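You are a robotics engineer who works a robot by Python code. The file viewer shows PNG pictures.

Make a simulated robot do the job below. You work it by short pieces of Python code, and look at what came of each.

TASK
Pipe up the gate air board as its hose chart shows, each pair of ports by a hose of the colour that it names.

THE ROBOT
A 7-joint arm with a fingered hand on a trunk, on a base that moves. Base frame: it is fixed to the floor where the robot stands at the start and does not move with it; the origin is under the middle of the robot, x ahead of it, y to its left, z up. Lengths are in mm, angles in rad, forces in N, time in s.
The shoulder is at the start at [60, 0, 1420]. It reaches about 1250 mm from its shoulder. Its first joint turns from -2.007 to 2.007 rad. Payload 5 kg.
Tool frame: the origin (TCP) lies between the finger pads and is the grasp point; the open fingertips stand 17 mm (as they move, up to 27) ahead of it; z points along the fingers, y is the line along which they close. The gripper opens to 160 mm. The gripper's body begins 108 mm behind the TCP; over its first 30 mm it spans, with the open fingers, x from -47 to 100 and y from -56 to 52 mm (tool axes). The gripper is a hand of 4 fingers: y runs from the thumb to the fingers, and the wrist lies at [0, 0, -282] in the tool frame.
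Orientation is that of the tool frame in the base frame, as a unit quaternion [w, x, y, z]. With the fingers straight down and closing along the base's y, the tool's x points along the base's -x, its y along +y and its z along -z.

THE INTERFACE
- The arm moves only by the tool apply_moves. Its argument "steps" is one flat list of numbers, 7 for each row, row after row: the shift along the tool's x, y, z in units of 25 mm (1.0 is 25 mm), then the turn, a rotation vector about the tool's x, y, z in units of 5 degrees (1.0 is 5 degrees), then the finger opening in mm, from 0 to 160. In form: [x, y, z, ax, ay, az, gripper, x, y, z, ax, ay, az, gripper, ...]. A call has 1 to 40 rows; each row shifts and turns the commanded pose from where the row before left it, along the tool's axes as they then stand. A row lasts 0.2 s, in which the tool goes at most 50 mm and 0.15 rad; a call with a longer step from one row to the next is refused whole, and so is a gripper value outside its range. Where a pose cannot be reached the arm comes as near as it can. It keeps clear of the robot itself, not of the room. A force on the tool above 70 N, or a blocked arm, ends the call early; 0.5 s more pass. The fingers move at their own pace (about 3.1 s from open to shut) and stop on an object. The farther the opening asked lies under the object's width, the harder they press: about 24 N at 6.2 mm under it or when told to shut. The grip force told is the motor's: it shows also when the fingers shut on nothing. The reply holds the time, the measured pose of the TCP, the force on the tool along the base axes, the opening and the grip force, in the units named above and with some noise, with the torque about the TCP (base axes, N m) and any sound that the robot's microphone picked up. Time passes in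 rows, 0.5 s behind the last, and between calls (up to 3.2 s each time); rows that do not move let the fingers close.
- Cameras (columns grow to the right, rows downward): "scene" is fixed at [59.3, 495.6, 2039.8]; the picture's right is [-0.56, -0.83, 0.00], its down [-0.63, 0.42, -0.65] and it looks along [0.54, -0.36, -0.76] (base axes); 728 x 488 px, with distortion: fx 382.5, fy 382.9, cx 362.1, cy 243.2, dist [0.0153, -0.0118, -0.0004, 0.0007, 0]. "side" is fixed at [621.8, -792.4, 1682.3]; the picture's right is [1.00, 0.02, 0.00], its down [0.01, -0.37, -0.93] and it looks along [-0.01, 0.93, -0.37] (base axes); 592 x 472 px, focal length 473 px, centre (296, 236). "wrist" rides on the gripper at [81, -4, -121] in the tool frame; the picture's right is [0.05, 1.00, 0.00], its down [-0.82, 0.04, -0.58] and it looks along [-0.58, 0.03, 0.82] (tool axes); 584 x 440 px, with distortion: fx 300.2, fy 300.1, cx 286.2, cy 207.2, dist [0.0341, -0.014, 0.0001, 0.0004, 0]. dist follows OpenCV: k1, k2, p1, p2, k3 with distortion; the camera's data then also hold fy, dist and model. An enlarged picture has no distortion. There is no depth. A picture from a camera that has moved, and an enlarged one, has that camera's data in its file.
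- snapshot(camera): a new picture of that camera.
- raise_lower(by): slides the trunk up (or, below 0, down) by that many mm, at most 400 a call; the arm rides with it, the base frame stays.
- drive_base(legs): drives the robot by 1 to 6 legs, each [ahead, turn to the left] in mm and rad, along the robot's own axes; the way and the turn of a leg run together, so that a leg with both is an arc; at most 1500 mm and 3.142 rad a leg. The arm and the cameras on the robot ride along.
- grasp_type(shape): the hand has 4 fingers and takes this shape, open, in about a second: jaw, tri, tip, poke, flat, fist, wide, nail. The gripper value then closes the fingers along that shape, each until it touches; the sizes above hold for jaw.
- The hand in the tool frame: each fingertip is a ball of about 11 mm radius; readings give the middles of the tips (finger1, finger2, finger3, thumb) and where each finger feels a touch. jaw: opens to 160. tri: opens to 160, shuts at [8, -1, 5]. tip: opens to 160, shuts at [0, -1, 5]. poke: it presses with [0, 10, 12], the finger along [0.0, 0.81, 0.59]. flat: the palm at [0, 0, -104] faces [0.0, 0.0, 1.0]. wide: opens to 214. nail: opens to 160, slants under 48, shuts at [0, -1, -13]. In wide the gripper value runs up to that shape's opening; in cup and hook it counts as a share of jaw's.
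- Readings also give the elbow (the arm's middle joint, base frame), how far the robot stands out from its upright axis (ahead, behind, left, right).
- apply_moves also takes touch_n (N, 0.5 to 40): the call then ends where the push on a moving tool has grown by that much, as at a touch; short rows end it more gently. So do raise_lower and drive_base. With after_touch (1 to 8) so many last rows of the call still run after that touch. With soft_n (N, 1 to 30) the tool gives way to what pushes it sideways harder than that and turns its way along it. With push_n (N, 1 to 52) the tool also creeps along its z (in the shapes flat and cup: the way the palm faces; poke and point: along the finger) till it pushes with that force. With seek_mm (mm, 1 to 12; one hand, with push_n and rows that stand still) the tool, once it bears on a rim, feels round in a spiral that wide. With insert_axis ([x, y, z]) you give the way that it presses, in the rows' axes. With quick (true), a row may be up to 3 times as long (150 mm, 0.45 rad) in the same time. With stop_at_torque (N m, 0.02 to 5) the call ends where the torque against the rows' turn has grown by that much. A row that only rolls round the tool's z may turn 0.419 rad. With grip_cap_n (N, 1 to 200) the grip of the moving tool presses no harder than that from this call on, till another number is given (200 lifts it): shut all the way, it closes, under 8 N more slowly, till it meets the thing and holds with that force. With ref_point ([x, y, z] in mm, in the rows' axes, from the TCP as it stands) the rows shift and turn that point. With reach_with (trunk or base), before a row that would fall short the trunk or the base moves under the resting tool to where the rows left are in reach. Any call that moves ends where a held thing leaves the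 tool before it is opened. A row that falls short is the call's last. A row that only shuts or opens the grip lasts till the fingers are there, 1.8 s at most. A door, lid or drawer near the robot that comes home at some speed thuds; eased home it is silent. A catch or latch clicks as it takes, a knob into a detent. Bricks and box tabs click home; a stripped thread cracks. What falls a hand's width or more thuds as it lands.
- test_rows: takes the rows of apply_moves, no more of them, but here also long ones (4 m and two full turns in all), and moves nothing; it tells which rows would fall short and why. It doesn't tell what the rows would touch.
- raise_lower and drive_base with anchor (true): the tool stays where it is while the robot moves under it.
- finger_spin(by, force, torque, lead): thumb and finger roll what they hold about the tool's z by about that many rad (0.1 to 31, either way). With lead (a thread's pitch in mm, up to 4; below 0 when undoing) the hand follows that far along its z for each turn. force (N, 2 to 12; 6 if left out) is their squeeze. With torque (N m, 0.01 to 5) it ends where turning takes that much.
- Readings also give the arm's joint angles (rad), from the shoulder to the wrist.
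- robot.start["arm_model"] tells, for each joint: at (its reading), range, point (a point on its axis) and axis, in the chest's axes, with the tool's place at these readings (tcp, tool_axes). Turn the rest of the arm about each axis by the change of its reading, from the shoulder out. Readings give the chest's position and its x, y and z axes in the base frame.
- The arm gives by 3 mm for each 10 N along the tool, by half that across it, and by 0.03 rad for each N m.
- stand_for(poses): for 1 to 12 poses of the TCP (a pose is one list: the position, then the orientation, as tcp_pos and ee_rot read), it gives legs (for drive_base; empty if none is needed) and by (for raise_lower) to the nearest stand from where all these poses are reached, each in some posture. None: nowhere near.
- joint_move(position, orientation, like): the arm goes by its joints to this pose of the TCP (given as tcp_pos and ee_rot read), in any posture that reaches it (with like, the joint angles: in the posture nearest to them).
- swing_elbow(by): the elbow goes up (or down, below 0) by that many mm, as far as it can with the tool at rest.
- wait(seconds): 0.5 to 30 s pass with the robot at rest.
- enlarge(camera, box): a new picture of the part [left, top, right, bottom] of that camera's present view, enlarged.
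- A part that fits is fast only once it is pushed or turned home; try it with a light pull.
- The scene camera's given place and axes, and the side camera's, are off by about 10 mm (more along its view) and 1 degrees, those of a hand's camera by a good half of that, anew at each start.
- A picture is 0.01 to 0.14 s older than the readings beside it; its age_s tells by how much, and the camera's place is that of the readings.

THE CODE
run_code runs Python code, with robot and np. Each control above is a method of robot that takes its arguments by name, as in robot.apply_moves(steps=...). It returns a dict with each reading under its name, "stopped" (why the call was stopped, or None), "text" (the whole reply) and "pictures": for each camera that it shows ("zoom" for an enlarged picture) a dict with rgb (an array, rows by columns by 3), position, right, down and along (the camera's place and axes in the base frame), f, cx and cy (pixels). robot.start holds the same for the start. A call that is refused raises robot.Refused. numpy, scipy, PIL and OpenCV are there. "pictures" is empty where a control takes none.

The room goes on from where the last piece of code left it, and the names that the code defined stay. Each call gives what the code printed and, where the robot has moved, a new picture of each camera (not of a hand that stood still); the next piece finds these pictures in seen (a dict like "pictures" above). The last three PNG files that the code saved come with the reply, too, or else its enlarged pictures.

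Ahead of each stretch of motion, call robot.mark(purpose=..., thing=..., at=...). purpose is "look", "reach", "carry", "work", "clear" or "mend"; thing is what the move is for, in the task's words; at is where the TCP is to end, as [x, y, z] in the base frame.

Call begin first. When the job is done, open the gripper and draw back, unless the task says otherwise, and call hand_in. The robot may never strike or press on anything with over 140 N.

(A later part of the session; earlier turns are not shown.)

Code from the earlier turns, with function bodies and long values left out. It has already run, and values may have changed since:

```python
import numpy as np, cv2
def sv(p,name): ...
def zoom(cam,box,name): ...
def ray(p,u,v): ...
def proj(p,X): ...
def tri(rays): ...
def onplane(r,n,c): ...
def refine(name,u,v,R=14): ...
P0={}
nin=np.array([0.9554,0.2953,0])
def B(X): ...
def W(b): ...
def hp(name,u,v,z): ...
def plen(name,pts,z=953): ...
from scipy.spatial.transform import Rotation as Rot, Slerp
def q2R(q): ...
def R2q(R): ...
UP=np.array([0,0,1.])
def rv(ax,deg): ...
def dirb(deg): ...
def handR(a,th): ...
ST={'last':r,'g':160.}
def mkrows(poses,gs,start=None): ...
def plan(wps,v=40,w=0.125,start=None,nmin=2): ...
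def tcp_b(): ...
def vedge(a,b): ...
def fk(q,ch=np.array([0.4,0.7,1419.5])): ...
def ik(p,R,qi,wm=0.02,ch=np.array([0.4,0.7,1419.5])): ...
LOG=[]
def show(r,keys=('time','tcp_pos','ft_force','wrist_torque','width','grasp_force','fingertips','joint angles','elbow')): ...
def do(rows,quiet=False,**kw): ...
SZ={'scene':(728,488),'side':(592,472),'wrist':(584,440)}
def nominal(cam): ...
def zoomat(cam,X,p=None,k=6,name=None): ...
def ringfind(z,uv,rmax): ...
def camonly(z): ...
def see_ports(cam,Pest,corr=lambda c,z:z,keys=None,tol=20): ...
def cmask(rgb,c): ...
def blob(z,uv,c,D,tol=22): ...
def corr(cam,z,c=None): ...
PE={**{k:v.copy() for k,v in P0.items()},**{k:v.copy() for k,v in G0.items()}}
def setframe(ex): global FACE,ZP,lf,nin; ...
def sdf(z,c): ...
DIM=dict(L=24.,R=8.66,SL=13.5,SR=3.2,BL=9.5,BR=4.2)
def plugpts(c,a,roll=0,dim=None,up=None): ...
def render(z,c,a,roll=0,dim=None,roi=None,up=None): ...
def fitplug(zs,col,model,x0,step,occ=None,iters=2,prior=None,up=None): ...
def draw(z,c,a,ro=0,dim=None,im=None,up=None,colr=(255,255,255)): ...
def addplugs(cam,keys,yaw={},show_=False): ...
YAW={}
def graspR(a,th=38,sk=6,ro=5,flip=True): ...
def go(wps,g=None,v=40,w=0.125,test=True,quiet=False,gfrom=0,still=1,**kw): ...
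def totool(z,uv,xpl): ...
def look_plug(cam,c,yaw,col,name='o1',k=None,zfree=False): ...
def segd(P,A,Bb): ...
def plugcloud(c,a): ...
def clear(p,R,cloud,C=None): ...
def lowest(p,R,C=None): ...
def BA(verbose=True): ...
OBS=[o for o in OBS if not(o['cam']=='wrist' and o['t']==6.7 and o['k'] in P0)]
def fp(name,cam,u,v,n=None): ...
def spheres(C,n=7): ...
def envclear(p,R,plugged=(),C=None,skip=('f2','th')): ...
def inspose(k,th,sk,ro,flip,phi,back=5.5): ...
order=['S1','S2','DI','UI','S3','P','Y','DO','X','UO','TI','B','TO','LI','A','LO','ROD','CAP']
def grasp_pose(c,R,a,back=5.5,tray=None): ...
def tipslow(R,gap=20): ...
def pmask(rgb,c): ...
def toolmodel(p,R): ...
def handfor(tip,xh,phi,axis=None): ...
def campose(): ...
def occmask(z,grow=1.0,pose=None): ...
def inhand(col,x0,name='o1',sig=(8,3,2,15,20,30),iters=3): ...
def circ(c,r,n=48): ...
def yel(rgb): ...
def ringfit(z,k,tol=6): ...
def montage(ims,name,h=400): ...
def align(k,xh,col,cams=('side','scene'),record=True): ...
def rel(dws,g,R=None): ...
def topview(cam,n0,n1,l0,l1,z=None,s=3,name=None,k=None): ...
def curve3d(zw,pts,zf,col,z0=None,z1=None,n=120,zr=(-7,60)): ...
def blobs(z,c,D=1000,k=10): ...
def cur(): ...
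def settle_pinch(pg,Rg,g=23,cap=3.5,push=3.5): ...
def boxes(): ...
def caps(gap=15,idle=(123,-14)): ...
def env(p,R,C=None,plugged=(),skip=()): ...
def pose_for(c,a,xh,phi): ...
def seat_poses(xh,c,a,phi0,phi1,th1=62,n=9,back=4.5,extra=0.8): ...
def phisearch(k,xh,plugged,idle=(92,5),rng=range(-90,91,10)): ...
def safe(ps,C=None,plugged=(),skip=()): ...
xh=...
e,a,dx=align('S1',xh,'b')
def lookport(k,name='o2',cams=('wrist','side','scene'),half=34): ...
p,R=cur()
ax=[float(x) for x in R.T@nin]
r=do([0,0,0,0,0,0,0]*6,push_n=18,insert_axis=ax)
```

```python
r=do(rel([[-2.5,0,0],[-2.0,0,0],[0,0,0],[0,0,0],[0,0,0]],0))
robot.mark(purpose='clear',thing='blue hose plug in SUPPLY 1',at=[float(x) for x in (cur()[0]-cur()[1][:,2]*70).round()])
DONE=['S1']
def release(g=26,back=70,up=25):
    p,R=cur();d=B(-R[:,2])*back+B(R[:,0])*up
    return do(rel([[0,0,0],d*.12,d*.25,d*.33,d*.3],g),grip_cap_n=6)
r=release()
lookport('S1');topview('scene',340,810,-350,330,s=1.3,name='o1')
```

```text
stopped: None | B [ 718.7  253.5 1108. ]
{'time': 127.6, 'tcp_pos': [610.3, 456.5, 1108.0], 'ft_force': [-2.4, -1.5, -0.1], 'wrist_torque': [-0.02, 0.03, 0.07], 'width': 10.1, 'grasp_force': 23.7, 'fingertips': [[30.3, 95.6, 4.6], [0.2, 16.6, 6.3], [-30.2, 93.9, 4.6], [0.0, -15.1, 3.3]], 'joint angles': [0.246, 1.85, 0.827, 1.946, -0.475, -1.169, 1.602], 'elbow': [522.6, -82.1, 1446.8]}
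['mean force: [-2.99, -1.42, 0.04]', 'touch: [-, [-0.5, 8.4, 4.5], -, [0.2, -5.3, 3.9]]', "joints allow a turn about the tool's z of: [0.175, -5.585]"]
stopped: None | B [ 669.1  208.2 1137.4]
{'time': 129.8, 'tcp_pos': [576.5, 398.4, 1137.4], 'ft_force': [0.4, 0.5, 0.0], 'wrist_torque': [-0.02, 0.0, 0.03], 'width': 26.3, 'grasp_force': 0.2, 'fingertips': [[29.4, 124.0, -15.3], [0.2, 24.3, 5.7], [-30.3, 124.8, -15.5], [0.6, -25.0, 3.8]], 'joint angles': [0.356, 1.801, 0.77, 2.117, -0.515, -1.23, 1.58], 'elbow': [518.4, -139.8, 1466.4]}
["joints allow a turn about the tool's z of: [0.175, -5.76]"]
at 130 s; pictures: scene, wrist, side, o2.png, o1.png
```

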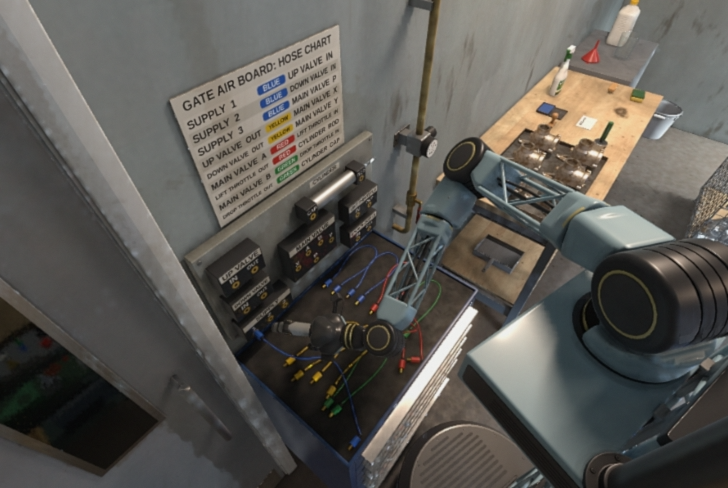

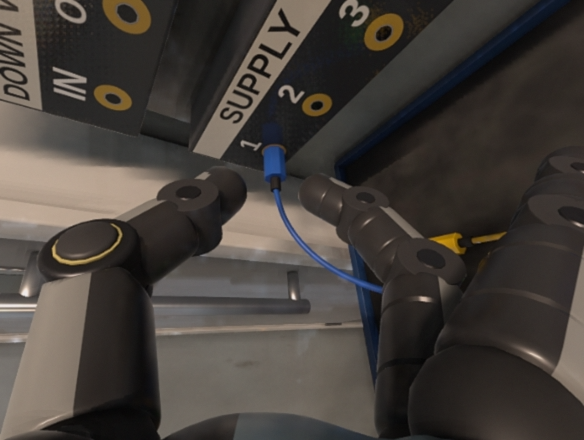

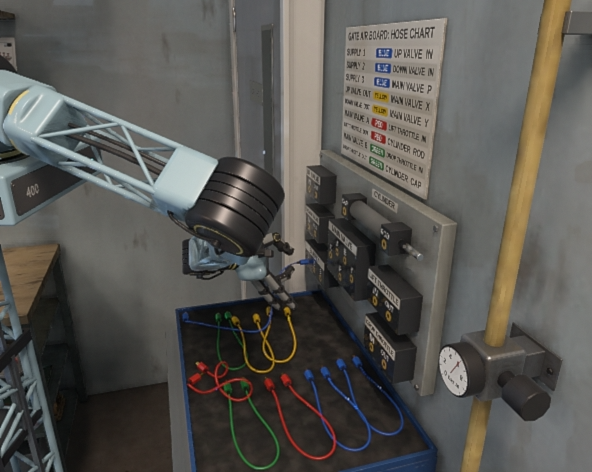

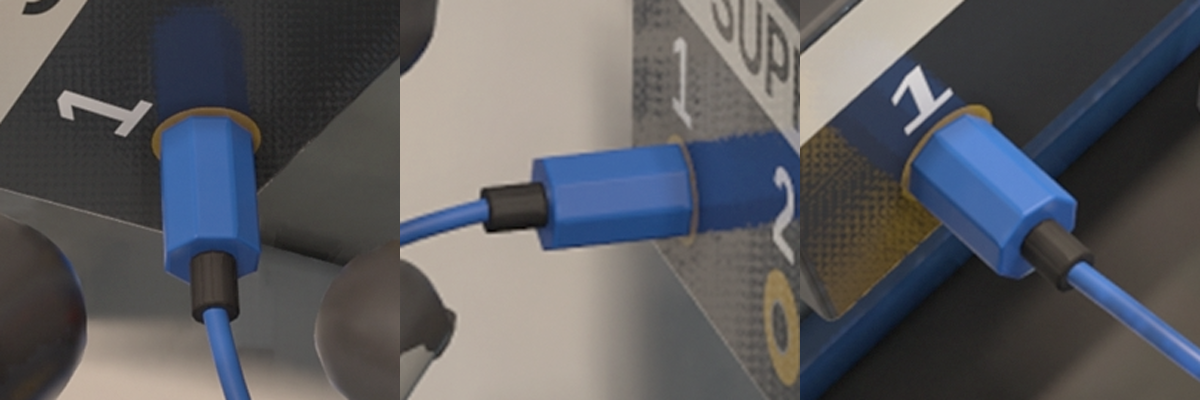

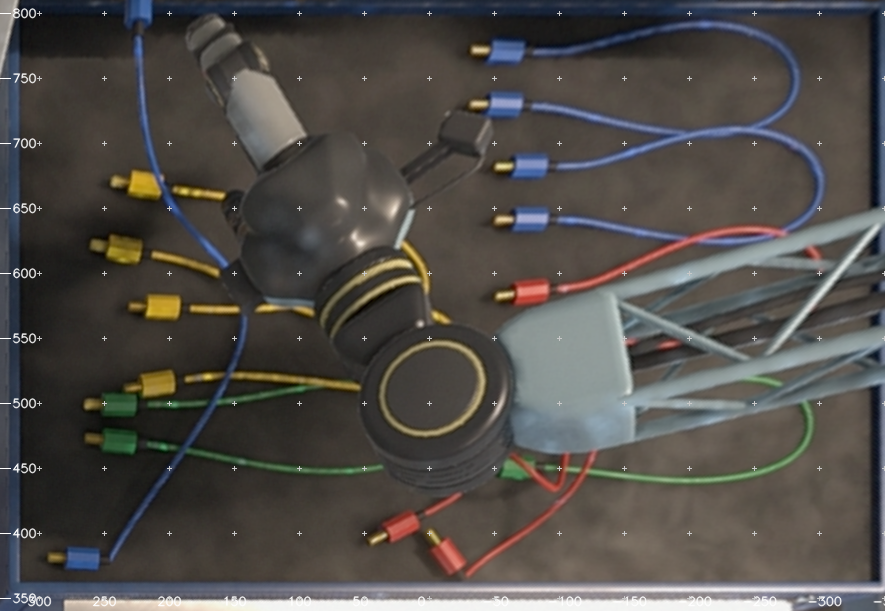

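```python
def see_rings(cam,keys,qmin=0.22,tol=5,replace=False):
    global OBS
    p=corr(cam,nominal(cam));out=[]
    for k in keys:
        D=(PE[k]-p['position'])@p['along']
        if D<40: continue
        u,v=proj(p,PE[k]);w,h=SZ[cam];m=12*p['f']/D
        if not(m<u<w-m and m<v<h-m): continue
        z=zoomat(cam,PE[k],p,k=10 if cam!='wrist' else max(2,min(6,D/50)));zc=corr(cam,z)
        d,q,s=ringfit(zc,k,tol)
        if q<qmin: out.append((k,'x',round(q,2)));continue
        if replace: OBS=[o for o in OBS if not(o['cam']==cam and o['k']==k)]
        OBS.append(dict(cam=cam,k=k,z=camonly(z),uv=proj(zc,PE[k])+d,t=ST['last']['time'],s=0.3));out.append((k,(d/s).round(1).tolist(),round(q,2)))
    return out
free=[k for k in P0 if k not in DONE]
print(see_rings('wrist',free));print(see_rings('scene',free,0.3,2,True));print(see_rings('side',free,0.15,2,True))
OBS=[o for o in OBS if not(o['k']=='S1')]
S1old=PE['S1']-PE['S2']
ex=BA();setframe(ex);PE['S1']=PE['S2']+S1old
print({k:B(PE[k]).round(1).tolist() for k in P0})
```

```text
[('DI', [2.7, 2.0], np.float64(0.65)), ('S2', [1.9, 1.8], np.float64(0.75)), ('S3', [1.6, 2.2], np.float64(0.65))]
[('UI', [0.0, 0.0], np.float64(0.67)), ('UO', [-0.1, 0.1], np.float64(0.65)), ('DI', [0.1, -0.1], np.float64(0.64)), ('DO', [0.3, 0.0], np.float64(0.61)), ('S2', [0.3, 0.1], np.float64(0.55)), ('S3', [0.4, 0.5], np.float64(0.34)), ('X', [0.2, 0.1], np.float64(0.53)), ('A', [0.2, -0.0], np.float64(0.55)), ('B', [0.2, 0.1], np.float64(0.52)), ('Y', [0.2, 0.1], np.float64(0.54)), ('P', [0.3, -0.0], np.float64(0.52)), ('CAP', [0.1, -0.1], np.float64(0.63)), ('ROD', [0.2, 0.0], np.float64(0.5)), ('LI', [0.2, 0.1], np.float64(0.48)), ('LO', [0.2, 0.1], np.float64(0.47)), ('TI', [0.2, 0.1], np.float64(0.48)), ('TO', [0.2, 0.0], np.float64(0.47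))]
[('UI', [-0.2, -0.0], np.float64(0.21)), ('UO', [-0.2, -0.0], np.float64(0.3)), ('DI', [-0.1, -0.1], np.float64(0.18)), ('DO', [-0.1, 0.1], np.float64(0.27)), ('S2', [0.0, -0.0], np.float64(0.26)), ('S3', [-0.1, -0.0], np.float64(0.31)), ('X', [-0.2, -0.0], np.float64(0.35)), ('A', [-0.2, -0.1], np.float64(0.41)), ('B', [-0.2, 0.0], np.float64(0.42)), ('Y', [-0.2, 0.0], np.float64(0.46)), ('P', [-0.1, 0.0], np.float64(0.4)), ('CAP', [-0.2, -0.2], np.float64(0.46)), ('ROD', [-0.1, 0.0], np.float64(0.64)), ('LI', [-0.1, 0.1], np.float64(0.45)), ('LO', [-0.2, 0.1], np.float64(0.62)), ('TI', [-0.1, 0.1], np.float64(0.56)), ('TO', [-0.1, -0.0], np.float64(0.62))]
scene [  4.27   3.88 -12.83   0.77  -0.28   0.07] rms 0.27 max 1.4
side [-2.85 -2.03 -1.08  0.2  -0.19 -0.31] rms 0.13 max 0.7
wrist [ 5.31  2.06 -6.97 -0.07  0.71  0.01] rms 0.34 max 1.7
board yaw 17.31 face 740.2 plug z 968.3 sd [0.9 1.1 1. ] 0.5 view shifts [0.48 0.74 0.42 0.15 0.16 0.23]
{'UI': [740.2, 251.5, 1324.8], 'UO': [740.2, 195.5, 1324.7], 'DI': [740.2, 251.7, 1214.8], 'DO': [740.2, 195.7, 1214.7], 'S1': [740.2, 254.0, 1104.7], 'S2': [740.2, 199.0, 1104.7], 'S3': [740.1, 144.3, 1104.4], 'X': [740.2, 72.0, 1204.5], 'A': [740.2, 29.0, 1230.4], 'B': [740.2, -21.0, 1230.3], 'Y': [740.2, -63.8, 1204.3], 'P': [740.2, 4.1, 1176.3], 'CAP': [740.2, -6.3, 1345.3], 'ROD': [740.2, -205.8, 1345.0], 'LI': [740.2, -185.7, 1214.1], 'LO': [740.2, -245.5, 1214.0], 'TI': [740.2, -185.5, 1103.9], 'TO': [740.2, -245.5, 1103.8]}
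at 130 s; pictures: 661_zoom.png, 662_zoom.png, 663_zoom.png
```

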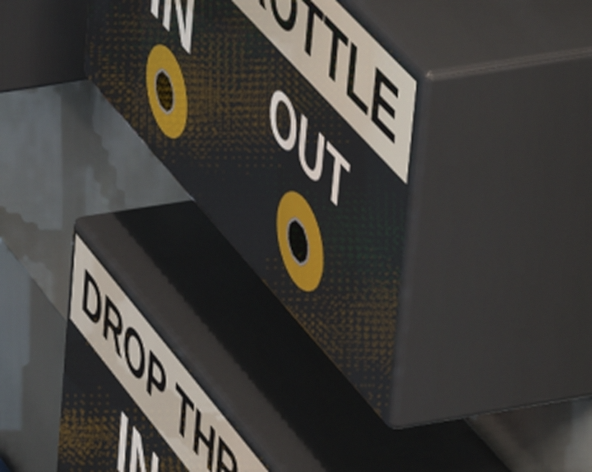

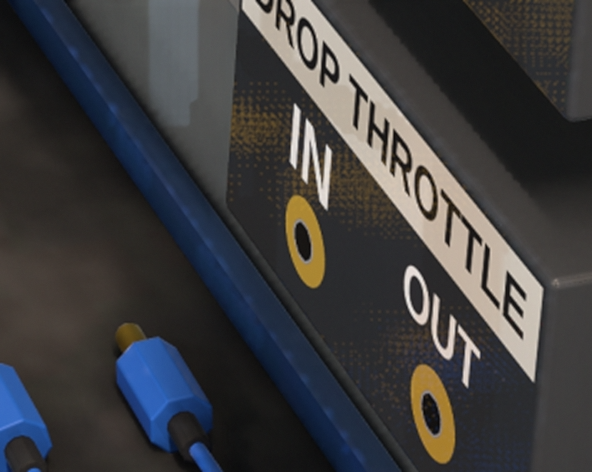

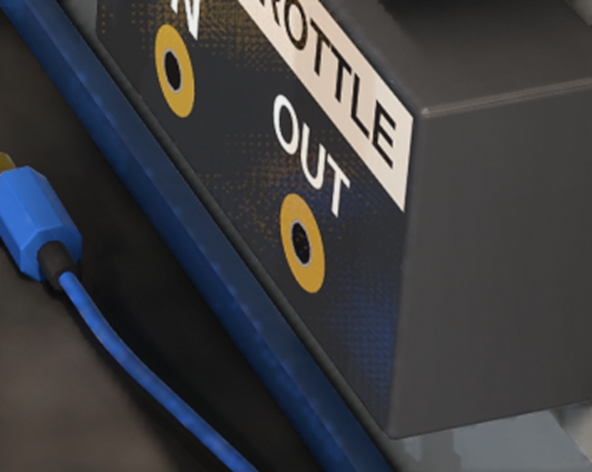

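```python
from PIL import Image
for c in ['scene','side','wrist']:
    r=robot.snapshot(camera=c); Image.fromarray(r['pictures'][c]['rgb']).resize((r['pictures'][c]['rgb'].shape[1]*2,r['pictures'][c]['rgb'].shape[0]*2),Image.LANCZOS).save(f'now_{c}.png')
print({k:B(v).round(1) for k,v in PE.items()}); print(YAW); print(order)
```

```text
{'UI': array([ 740.2,  251.5, 1324.8]), 'UO': array([ 740.2,  195.5, 1324.7]), 'DI': array([ 740.2,  251.7, 1214.8]), 'DO': array([ 740.2,  195.7, 1214.7]), 'S1': array([ 740.2,  254. , 1104.7]), 'S2': array([ 740.2,  199. , 1104.7]), 'S3': array([ 740.1,  144.3, 1104.4]), 'X': array([ 740.2,   72. , 1204.5]), 'A': array([ 740.2,   29. , 1230.4]), 'B': array([ 740.2,  -21. , 1230.3]), 'Y': array([ 740.2,  -63.8, 1204.3]), 'P': array([ 740.2,    4.1, 1176.3]), 'CAP': array([ 740.2,   -6.3, 1345.3]), 'ROD': array([ 740.2, -205.8, 1345. ]), 'LI': array([ 740.2, -185.7, 1214.1]), 'LO': array([ 740.2, -245.5, 1214. ]), 'TI': array([ 740.2, -185.5, 1103.9]), 'TO': array([ 740.2, -245.5, 1103.8]), 'r1a': array([765.9, 207.9, 968.2]), 'r1b': array([727.7, 216.2, 968.3]), 'y1a': array([657.8, 229.6, 968.3]), 'y1b': array([618. , 234.8, 968.3]), 'y2a': array([572.7, 206. , 968.2]), 'y2b': array([530.1, 206.7, 968.3]), 'g1a': array([506.2, 240. , 968.3]), 'g1b': array([464.6, 239.9, 968.1]), 'b1a': array([432.7, 264.1, 968.3]), 'b1b': array([393.1, 267.3, 968.2]), 'b2a': array([770.4, -58.4, 968.1]), 'b2b': array([729. , -57.3, 968.3]), 'b3a': array([681.7, -76.5, 968.3]), 'b3b': array([640.8, -76.7, 968.3]), 'r2a': array([584.9, -77.3, 968.4]), 'r2b': array([544.1, -82. , 968.4]), 'g2a': array([489.6, -66.4, 968.3]), 'g2b': array([450.1, -67.2, 968.3])}
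{'r1a': np.float64(79.4493905749886), 'r1b': np.float64(78.03416594969829), 'y1a': np.float64(83.92138967573163), 'y1b': np.float64(83.14853244440339), 'y2a': np.float64(90.34091742147433), 'y2b': np.float64(94.62517575881563), 'g1a': np.float64(85.68949505553593), 'g1b': np.float64(90.73757883250298), 'b1a': np.float64(86.09792565437542), 'b1b': np.float64(86.91236001407934), 'b2a': np.float64(87.93486687210913)}
['S1', 'S2', 'DI', 'UI', 'S3', 'P', 'Y', 'DO', 'X', 'UO', 'TI', 'B', 'TO', 'LI', 'A', 'LO', 'ROD', 'CAP']
at 130 s; pictures: now_scene.png, now_side.png, now_wrist.png
```

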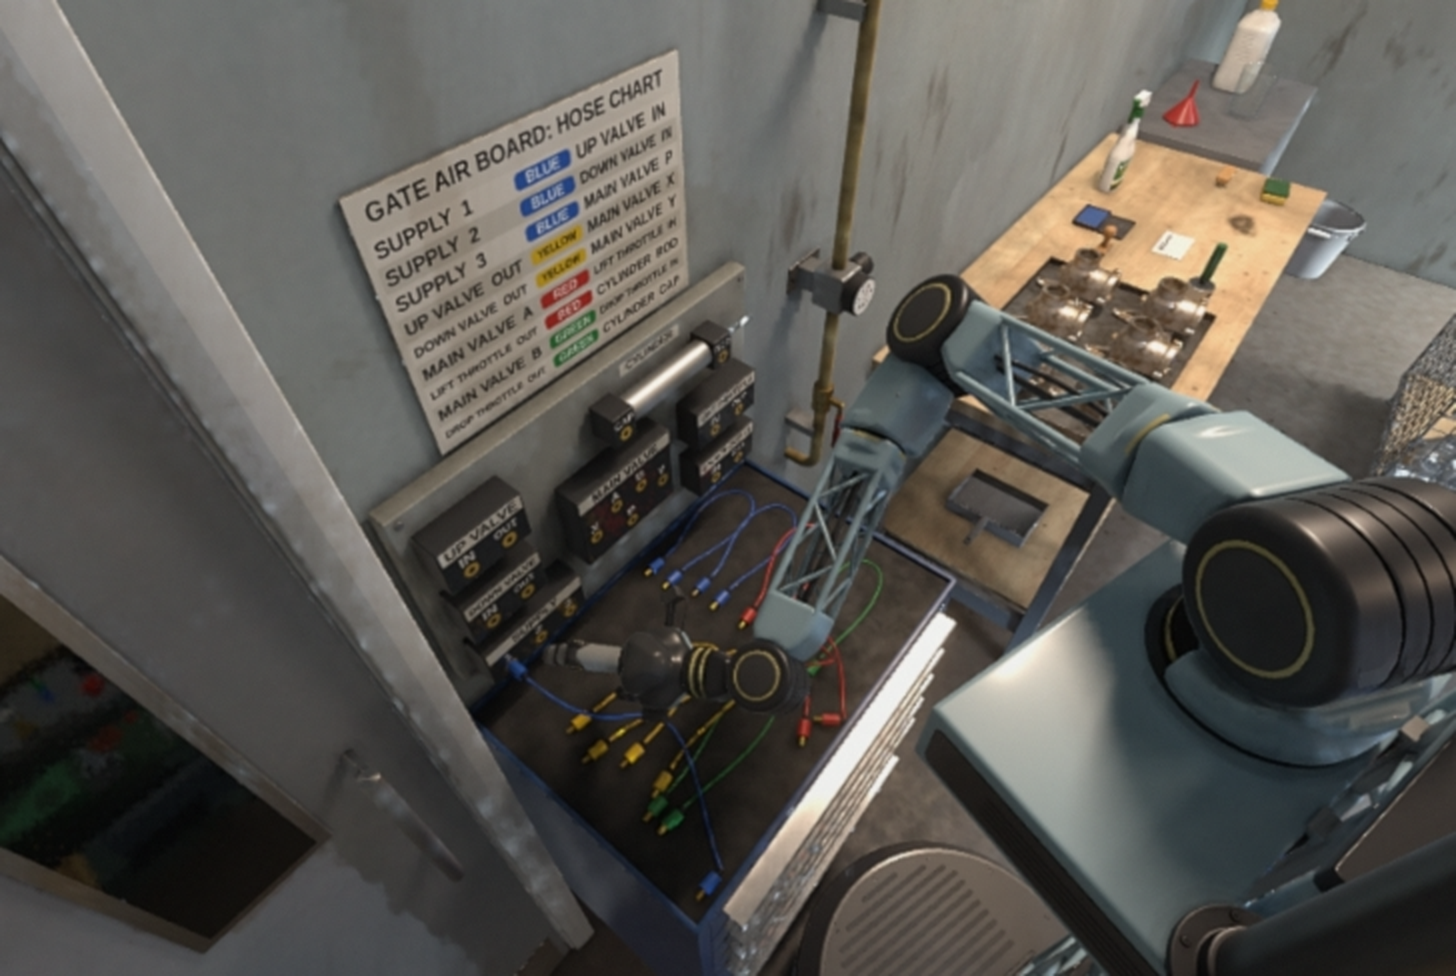

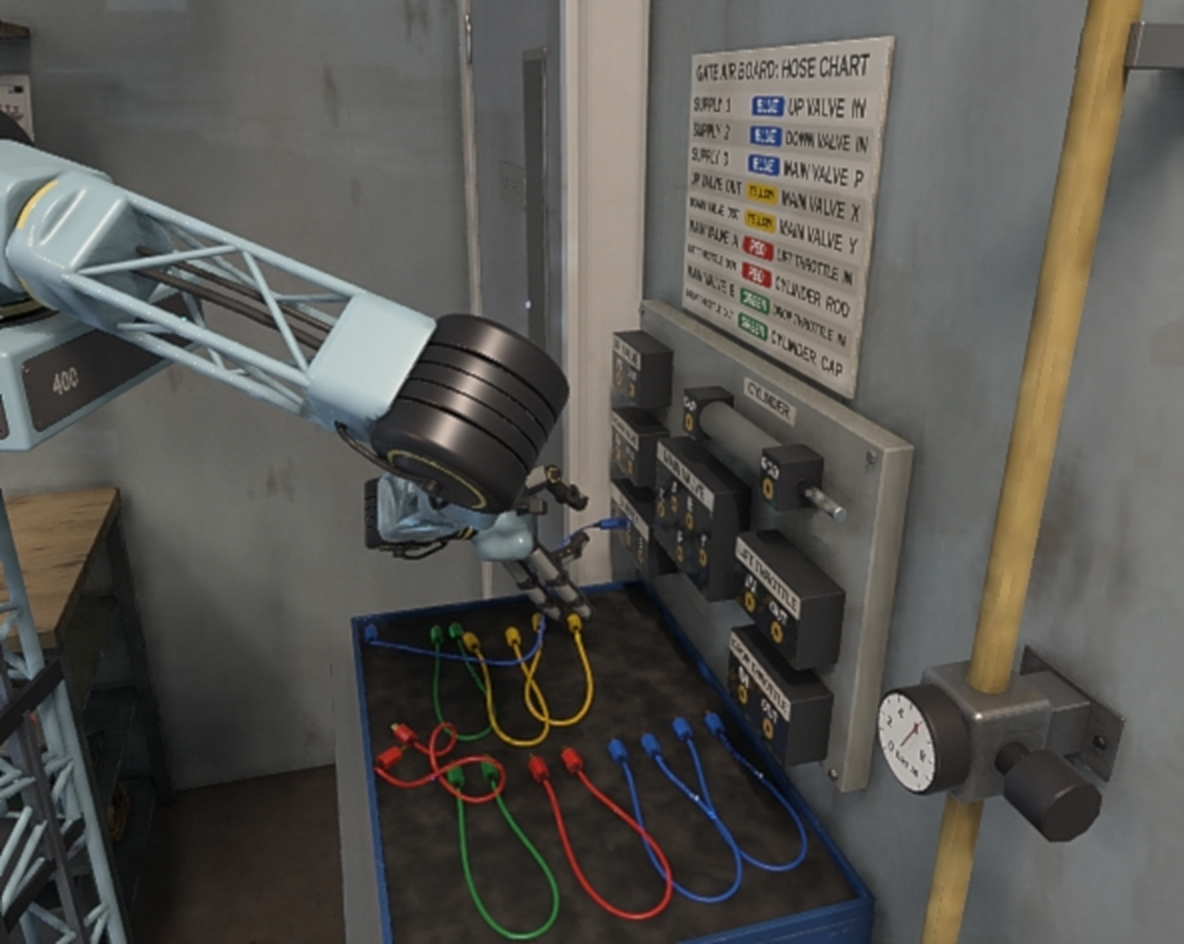

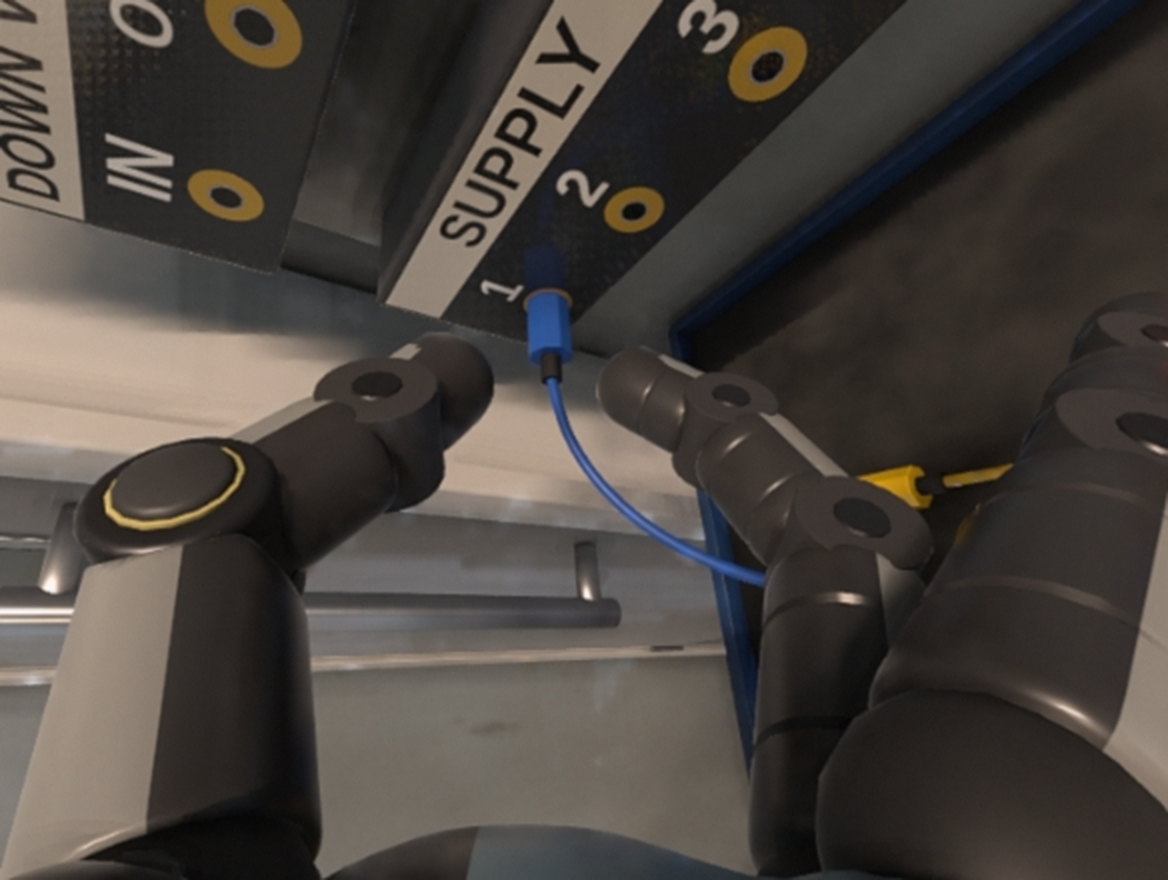

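```python
im1=topview('side',340,810,-350,330,s=2)
im2=topview('scene',340,810,-350,330,s=2)
Image.fromarray(im1).save('o1.png');Image.fromarray(im2).save('o2.png')
for k,n,l,y,col in [('b3b',641,-73,90,'blue'),('b3a',682,-73,90,'blue'),('r2a',586,-74,97,'red')]:
    for cam in ('side','scene'):
        try: look_plug(cam,W([n,l,ZP]),y,col,name=None)
        except Exception as e: print(k,cam,e)
a=dirb(90);c=W([641,-73,ZP])
for th in (15,20,25,30):
    Rg=graspR(a,th,0,-2.2);pg=grasp_pose(c,Rg,a,back=4);print(th,B(pg).round(1),lowest(pg,Rg),envclear(pg+UP*3,Rg,DONE,skip=()), B(pg+Rg@[-30,123,-14]).round(0))
```

```text
b3b side cannot access local variable 'm' where it is not associated with a value
b3b scene cannot access local variable 'm' where it is not associated with a value
b3a side cannot access local variable 'm' where it is not associated with a value
b3a scene cannot access local variable 'm' where it is not associated with a value
r2a side cannot access local variable 'm' where it is not associated with a value
r2a scene cannot access local variable 'm' where it is not associated with a value
15 [641.2 -78.3 979.2] {'f2': 2.5, 'th': 3.8, 'f1': 23.8, 'f3': 8.3, 'cam': 146.0, 'palm': 109.0} (np.float64(5.3), 'f2', 'tray') [ 764. -111.  980.]
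20 [641.2 -78.7 979.3] {'f2': 2.8, 'th': 4.1, 'f1': 26.0, 'f3': 5.5, 'cam': 149.9, 'palm': 104.1} (np.float64(5.6), 'f2', 'tray') [ 764. -112.  978.]
25 [641.2 -79.1 979.3] {'f2': 2.9, 'th': 4.2, 'f1': 28.0, 'f3': 2.6, 'cam': 148.8, 'palm': 98.1} (np.float64(5.5), 'f3', 'tray') [ 764. -112.  975.]
30 [641.2 -79.5 979.2] {'f2': 3.0, 'th': 4.2, 'f1': 29.6, 'f3': -0.4, 'cam': 146.5, 'palm': 91.1} (np.float64(2.5), 'f3', 'tray') [ 764. -112.  972.]
at 130 s; pictures: o1.png, o2.png
```

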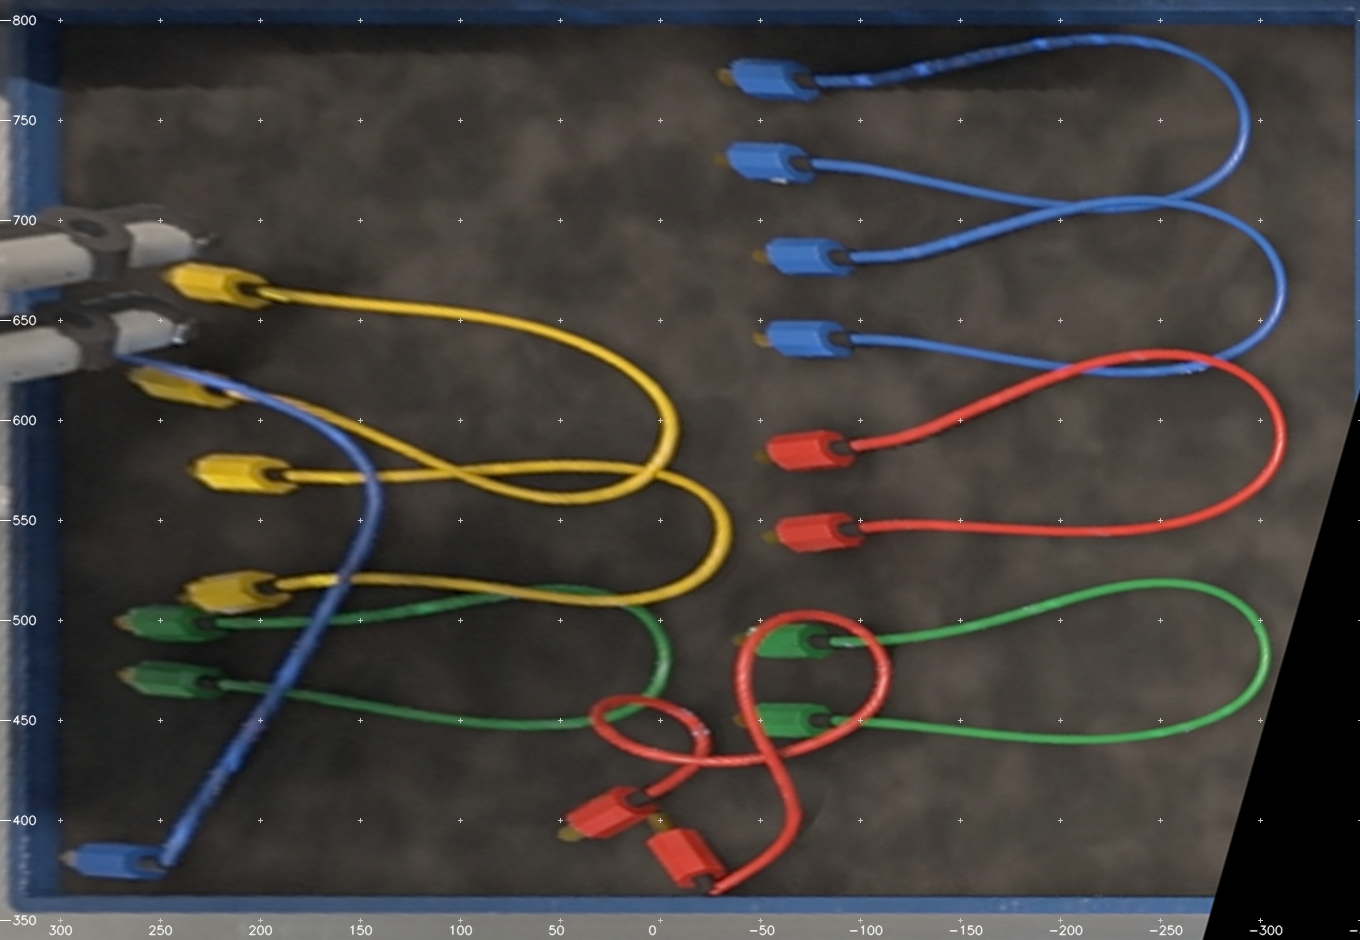

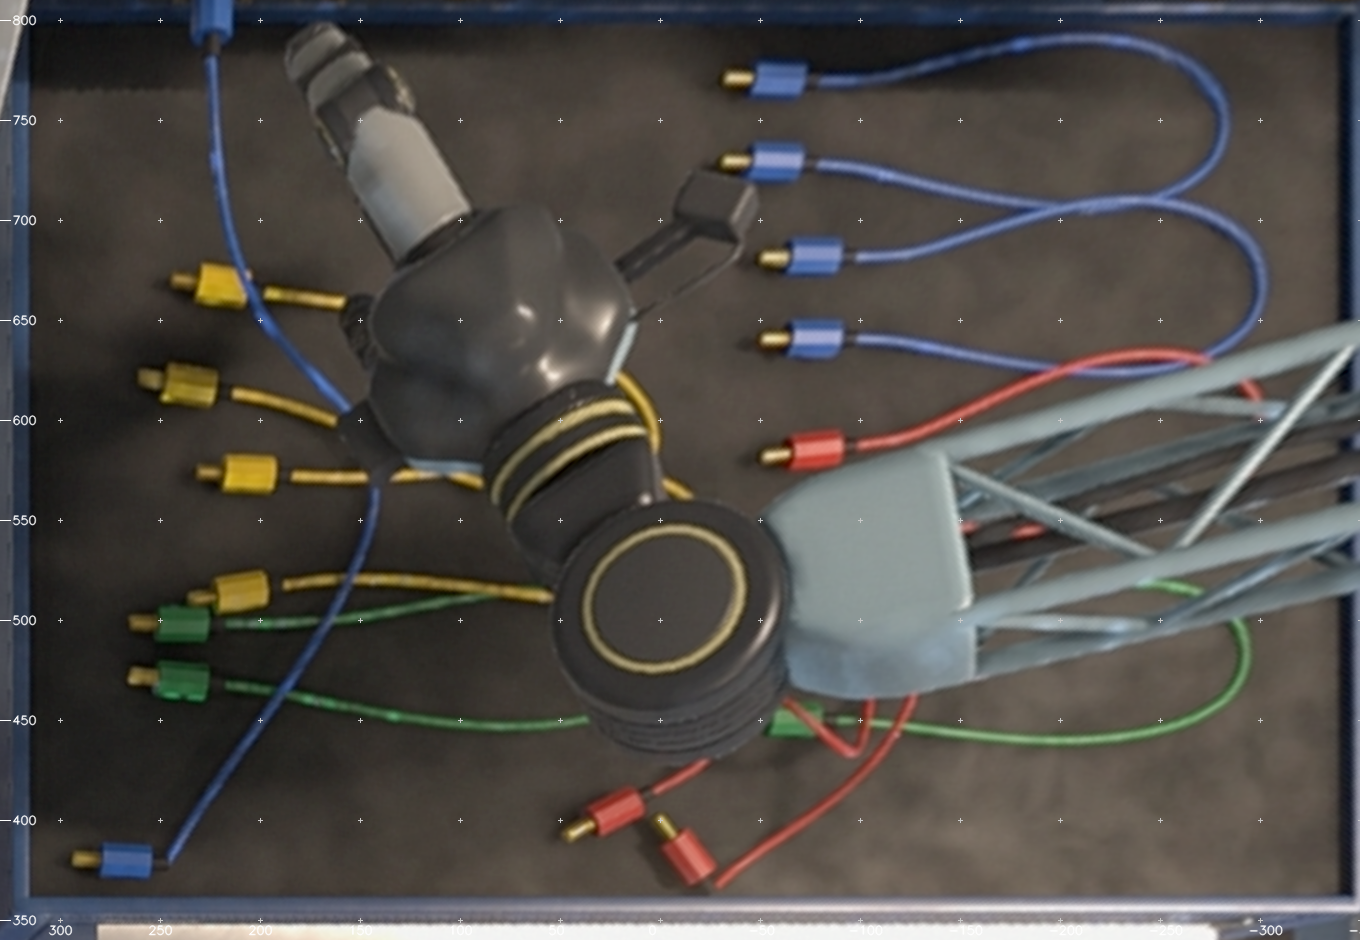

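```python
M={}
for k,n,l,y,col in [('b3b',641,-77,90,'b'),('b3a',682,-77,90,'b'),('r2a',586,-78,97,'r')]:
    M[k]=look_plug('scene',W([n,l,ZP]),y,col,name=None)
def testposes(ps,g=22):
    return robot.test_rows(steps=mkrows(ps,[g]*len(ps)))['text']
XH0=np.array([2.5,0.3,9,62,-5,0.])
phisearch('S2',XH0,DONE)
c,y=M['b3b'];a=dirb(y);Rg=graspR(a,21,0,-2.2);pg=grasp_pose(c,Rg,a,back=4)
cs,ys=M['r2a'];ps_,Rs_=pose_for(cs+UP*16,dirb(ys),XH0,-17)
pi,Ri=handfor(PE['S2']-nin*13,XH0,55)
print(B(ps_),B(ps_-Rs_[:,2]*282),lowest(ps_,Rs_,caps(idle=(95,3.5))))
print(testposes([(pg+UP*60,Rg),(pg,Rg),(pg+UP*25,Rg),(ps_,Rs_),(ps_+UP*80,Rs_),(pi-nin*80,Ri),(pi,Ri),(pi+nin*27,Ri)]))
```

```text
scene plug [640.9 -75.9  90.7] moved [-0.1  1.1] fit 70
scene plug [681.8 -75.7  89.9] moved [-0.2  1.3] fit 62
scene plug [585.1 -76.5  97.4] moved [-0.9  1.5] fit 47
S2 -90:-4(f1/down) -80:-6(th/S1) -70:-13(th/S1) -60:-11(th/S1) -50:-9(th/S1) -40:-12(th/S1) -30:-15(th/S1) -20:-6(th/S1) -10:2(th/S1) 0:5(f1/sup) 10:5(f1/sup) 20:5(f1/sup) 30:15(f1/sup) 40:24(th/sup) 50:24(th/sup) 60:24(th/sup) 70:24(th/sup) 80:24(th/sup) 90:24(th/sup)
[584.86948708 -85.61386237 986.12567748] [ 577.77811271 -336.63960531 1114.42138587] {'f2': 15.5, 'th': 9.4, 'f1': 52.8, 'f3': -0.1, 'cam': 113.2, 'palm': 26.8}
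every row is in reach
fingertips at the last pose, as now bent (base frame): [[644.0, 322.0, 1011.0], [634.0, 398.0, 1085.0], [603.0, 360.0, 990.0], [630.0, 419.0, 1131.0]]
at 130 s; pictures: scene, wrist, side, 684_zoom.png, 686_zoom.png, 688_zoom.png
```

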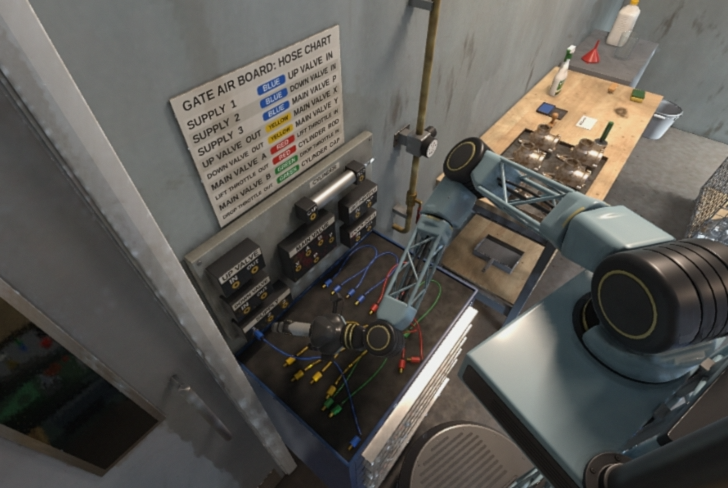

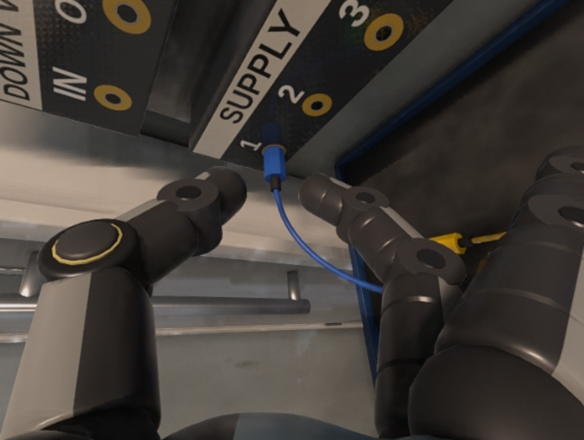

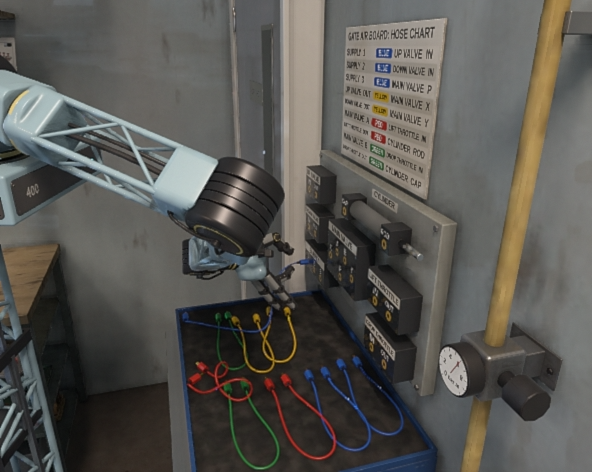

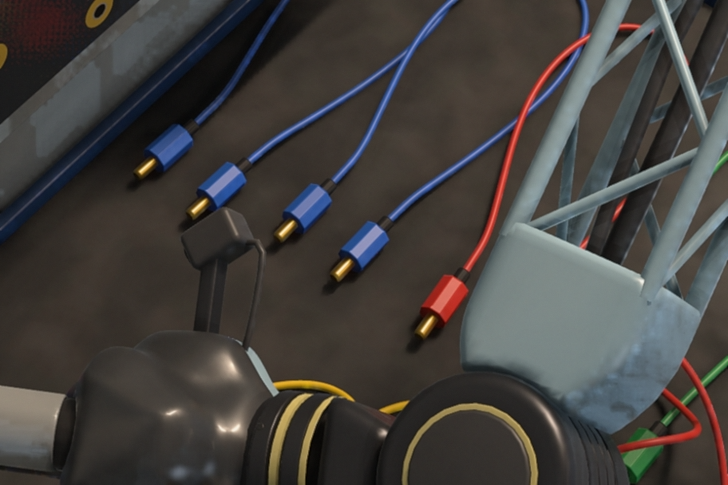

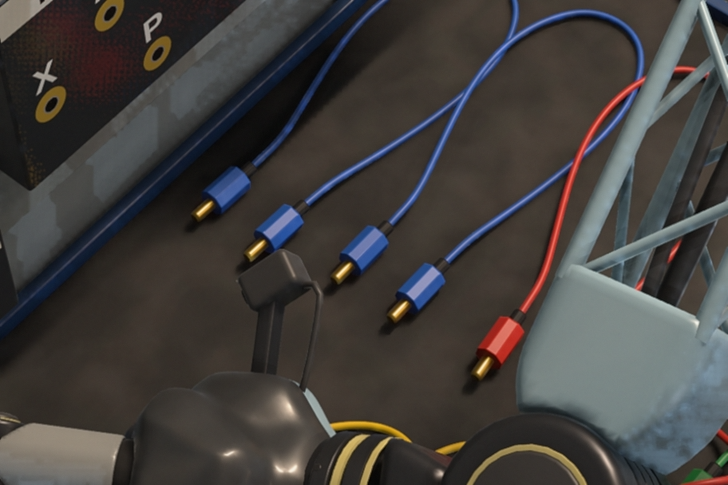

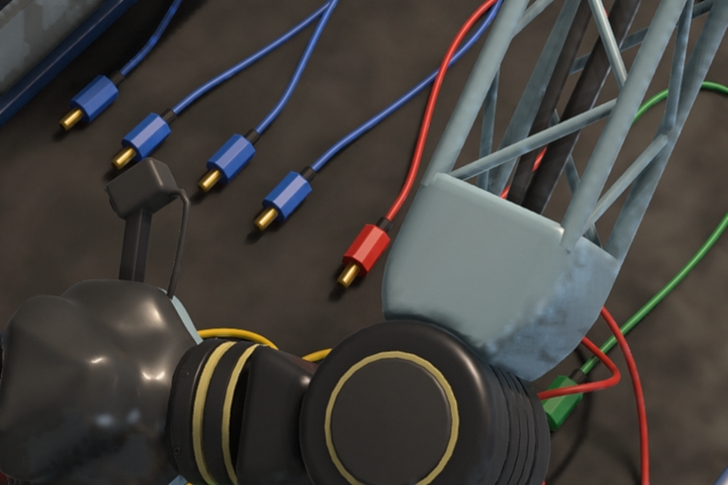

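```python
for r in LOG[-22:]:
    print(r['time'],B(r['tcp_pos']).round(1),'w',r['width'],'gf',r['grasp_force'],'F',r['ft_force'],r['fingertips'],r.get('stopped'))
```

```text
66.7 [752.1 101.  987.7] w 0.0 gf 4.4 F [-1.4, 0.8, -0.4] [[29.9, 123.5, -13.8], [-0.1, 8.4, 8.0], [-30.1, 123.0, -14.2], [0.5, -10.1, 5.0]] None
72.3 [ 417.9  101.8 1299.3] w 0.0 gf 4.2 F [0.2, -0.4, -0.7] [[29.6, 104.9, -0.7], [-0.1, 8.4, 8.0], [-30.1, 105.1, -1.6], [0.5, -10.1, 5.0]] None
86.2 [ 409.7  -70.  1006.2] w 0.0 gf 4.0 F [0.0, 0.6, 0.1] [[29.6, 104.9, -0.7], [-0.1, 8.4, 8.0], [-30.1, 105.1, -1.6], [1.1, -9.1, 5.1]] None
89.1 [ 425.1 -141.3 1100.1] w 74.2 gf 0.0 F [0.3, 0.2, 0.5] [[30.5, 124.8, -14.9], [0.1, 47.5, 5.8], [-29.8, 124.4, -13.5], [-0.2, -49.8, 4.0]] None
97.4 [729.2 260.  998.8] w 22.5 gf 0.2 F [1.6, -0.6, -0.9] [[30.3, 123.4, -13.4], [0.1, 22.1, 6.5], [-29.8, 121.8, -12.0], [-0.6, -24.9, 4.7]] None
98.5 [744.2 257.4 982.8] w 21.7 gf 0.0 F [0.4, -0.6, 0.3] [[30.3, 123.4, -13.4], [0.1, 22.1, 6.5], [-29.8, 121.8, -12.0], [-0.1, -23.5, 4.9]] None
100.4 [744.  257.8 978.6] w 9.1 gf 3.9 F [-0.8, -0.4, 2.4] [[30.0, 118.3, -9.5], [-0.3, 16.7, 7.3], [-30.6, 121.2, -12.6], [-0.8, -18.3, 3.8]] None
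102.4 [ 695.3  271.4 1008.3] w 0.0 gf 3.3 F [-0.4, 0.4, 0.5] [[30.1, 123.3, -14.2], [0.5, 10.6, 6.9], [-29.0, 125.1, -15.0], [0.1, -10.4, 4.9]] stopped in row 7: the held thing left the tool; the commanded pose is now the measured one
104.5 [700.2 284.6 999.8] w 22.1 gf 0.1 F [-6.8, -3.6, -5.1] [[30.1, 123.3, -14.2], [0.2, 21.2, 6.5], [-29.0, 125.1, -15.0], [-0.3, -24.4, 4.6]] None
105.8 [706.5 285.9 985.4] w 22.7 gf 0.1 F [-0.4, -0.2, 0.1] [[30.3, 123.3, -12.6], [0.2, 21.2, 6.5], [-29.0, 125.1, -15.0], [-0.3, -24.4, 4.6]] None
106.7 [704.7 283.9 982.5] w 22.3 gf 0.2 F [0.5, -0.6, 0.3] [[30.3, 123.3, -12.6], [0.2, 21.2, 6.5], [-29.0, 125.1, -15.0], [-0.6, -22.3, 3.9]] None
109.0 [705.5 282.6 981.1] w 10.4 gf 7.7 F [0.4, -1.4, 3.7] [[29.8, 111.0, -3.1], [1.0, 15.7, 5.8], [-30.4, 119.5, -10.1], [0.2, -16.1, 4.4]] None
111.8 [659.1 321.5 996.9] w 8.9 gf 4.0 F [0.0, 0.3, -0.7] [[30.2, 107.3, -0.6], [0.0, 15.5, 6.0], [-30.5, 105.7, -1.8], [0.4, -14.4, 4.2]] None
113.4 [658.8 322.8 991.4] w 9.4 gf 3.7 F [0.2, 0.1, -0.5] [[30.5, 109.5, -4.4], [0.0, 15.5, 6.0], [-30.2, 108.9, -4.0], [0.1, -15.5, 3.6]] stopped in row 6: the force on the tool changed by as much as was asked; the commanded pose now lies on the row's line, as far along as the tool got
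115.5 [656.3 322.7 985.9] w 11.0 gf 2.6 F [-0.2, -0.4, 0.2] [[30.5, 109.5, -4.4], [-0.6, 17.9, 7.5], [-30.2, 108.9, -4.0], [0.1, -17.8, 4.6]] stopped in row 8: the force on the tool changed by as much as was asked; the commanded pose now lies on the row's line, as far along as the tool got
117.2 [655.4 322.4 981.2] w 10.2 gf 1.7 F [-0.3, -0.5, 0.8] [[29.9, 117.9, -8.8], [-0.6, 17.9, 7.5], [-30.2, 117.0, -9.2], [0.1, -17.8, 4.6]] None
120.9 [ 695.3  253.9 1105.9] w 8.8 gf 3.5 F [-0.2, 0.0, -0.4] [[29.7, 102.9, 0.2], [-0.1, 17.4, 7.3], [-29.8, 103.1, -0.4], [0.1, -17.8, 4.6]] None
121.8 [ 697.4  254.7 1107.6] w 9.7 gf 6.5 F [-0.5, 1.0, -0.2] [[29.9, 95.9, 3.5], [-0.1, 17.4, 7.3], [-29.8, 97.2, 2.5], [0.6, -16.3, 3.5]] None
125.1 [ 712.5  255.2 1107.2] w 9.9 gf 23.7 F [-1.7, -0.7, 0.7] [[30.6, 95.4, 3.0], [-0.5, 16.1, 5.9], [-30.2, 93.9, 4.6], [-0.1, -15.4, 2.8]] stopped in row 14: the force on the tool changed by as much as was asked; the commanded pose now lies on the row's line, as far along as the tool got
126.5 [ 718.9  254.5 1107.9] w 10.3 gf 23.8 F [-10.7, -4.6, -0.1] [[30.3, 95.6, 4.6], [0.2, 16.6, 6.3], [-30.2, 93.9, 4.6], [0.1, -14.2, 3.4]] None
127.6 [ 718.5  254.2 1108. ] w 10.1 gf 23.7 F [-2.4, -1.5, -0.1] [[30.3, 95.6, 4.6], [0.2, 16.6, 6.3], [-30.2, 93.9, 4.6], [0.0, -15.1, 3.3]] None
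129.8 [ 668.9  208.8 1137.4] w 26.3 gf 0.2 F [0.4, 0.5, 0.0] [[29.4, 124.0, -15.3], [0.2, 24.3, 5.7], [-30.3, 124.8, -15.5], [0.6, -25.0, 3.8]] None
at 130 s; pictures: none, as the robot has not moved
```

```python
def phi_of(rho,th,s): return rho-np.degrees(np.arctan2(-np.sin(np.radians(th))*np.sin(np.radians(s)),np.cos(np.radians(th))))
def minsafe(wps,v=40,w=.125,idle=(123,-14),plugged=None,skip=()):
    o=safe(plan(wps,v,w),caps(gap=22,idle=idle),DONE if plugged is None else plugged,skip=skip);i=int(np.argmin([x[0] for x in o]));return len(o),i,o[i]
c,y=M['b3b'];a=dirb(y);TH=16;Rg=graspR(a,TH,0,-2.2);pg=grasp_pose(c,Rg,a,back=4)
p0,R0=cur();Rm=Slerp([0,1],Rot.from_matrix([R0,Rg]))([.45,.9]).as_matrix()
wps=[(W([620,90,1120]),Rm[0]),(W([628,-60,1055]),Rm[1]),(pg+UP*24,Rg)]
print(minsafe(wps),safe(plan(wps),caps(gap=22),DONE))
```

```text
(21, 18, (19.6, 'f3/drop')) [(49.0, 'f2/S1'), (52.1, 'f3/tray'), (54.8, 'f3/tray'), (57.9, 'f3/tray'), (61.2, 'f3/tray'), (64.9, 'f3/tray'), (68.8, 'f3/tray'), (70.2, 'f1/main'), (62.8, 'f1/main'), (56.0, 'f1/main'), (49.4, 'f1/main'), (43.4, 'f1/main'), (38.2, 'f1/main'), (34.3, 'f1/main'), (31.9, 'f1/main'), (29.3, 'f1/main'), (28.5, 'f3/drop'), (22.4, 'f3/drop'), (19.6, 'f3/drop'), (21.3, 'f1/plate'), (21.6, 'f1/plate')]
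at 130 s; pictures: none, as the robot has not moved
```

```python
robot.mark(purpose='reach',thing='blue hose (plug for SUPPLY 2)',at=[float(x) for x in pg])
r=go(wps,g=22)
c2,y2=look_plug('wrist',c,y,'b')
z=corr('wrist',zoomat('wrist',(c+M['r2a'][0])/2,corr('wrist',nominal('wrist')),k=1.6));im=draw(z,M['r2a'][0],dirb(M['r2a'][1]),0,DIM);Image.fromarray(im).save('o2.png')
```

```text
stopped: None | B [ 642.3  -79.3 1005.1]
{'time': 134.7, 'tcp_pos': [636.8, 115.4, 1005.1], 'ft_force': [-1.1, 0.4, -0.3], 'wrist_torque': [0.01, 0.01, 0.0], 'width': 21.0, 'grasp_force': 0.0, 'fingertips': [[30.2, 123.6, -14.4], [-0.3, 20.4, 6.5], [-30.3, 124.8, -15.5], [0.1, -24.1, 4.0]], 'joint angles': [-0.091, 1.269, -0.026, 1.696, -2.306, -0.401, 2.105], 'elbow': [547.8, 42.7, 1721.5]}
["joints allow a turn about the tool's z of: [1.222, -5.411]"]
err [1.1 2.  1.9] [ 0.33 -0.05 -0.01]
wrist plug [641.5 -76.9  89.7] moved [ 0.5 -1. ] fit 40
at 135 s; pictures: scene, wrist, side, o1.png, o2.png
```

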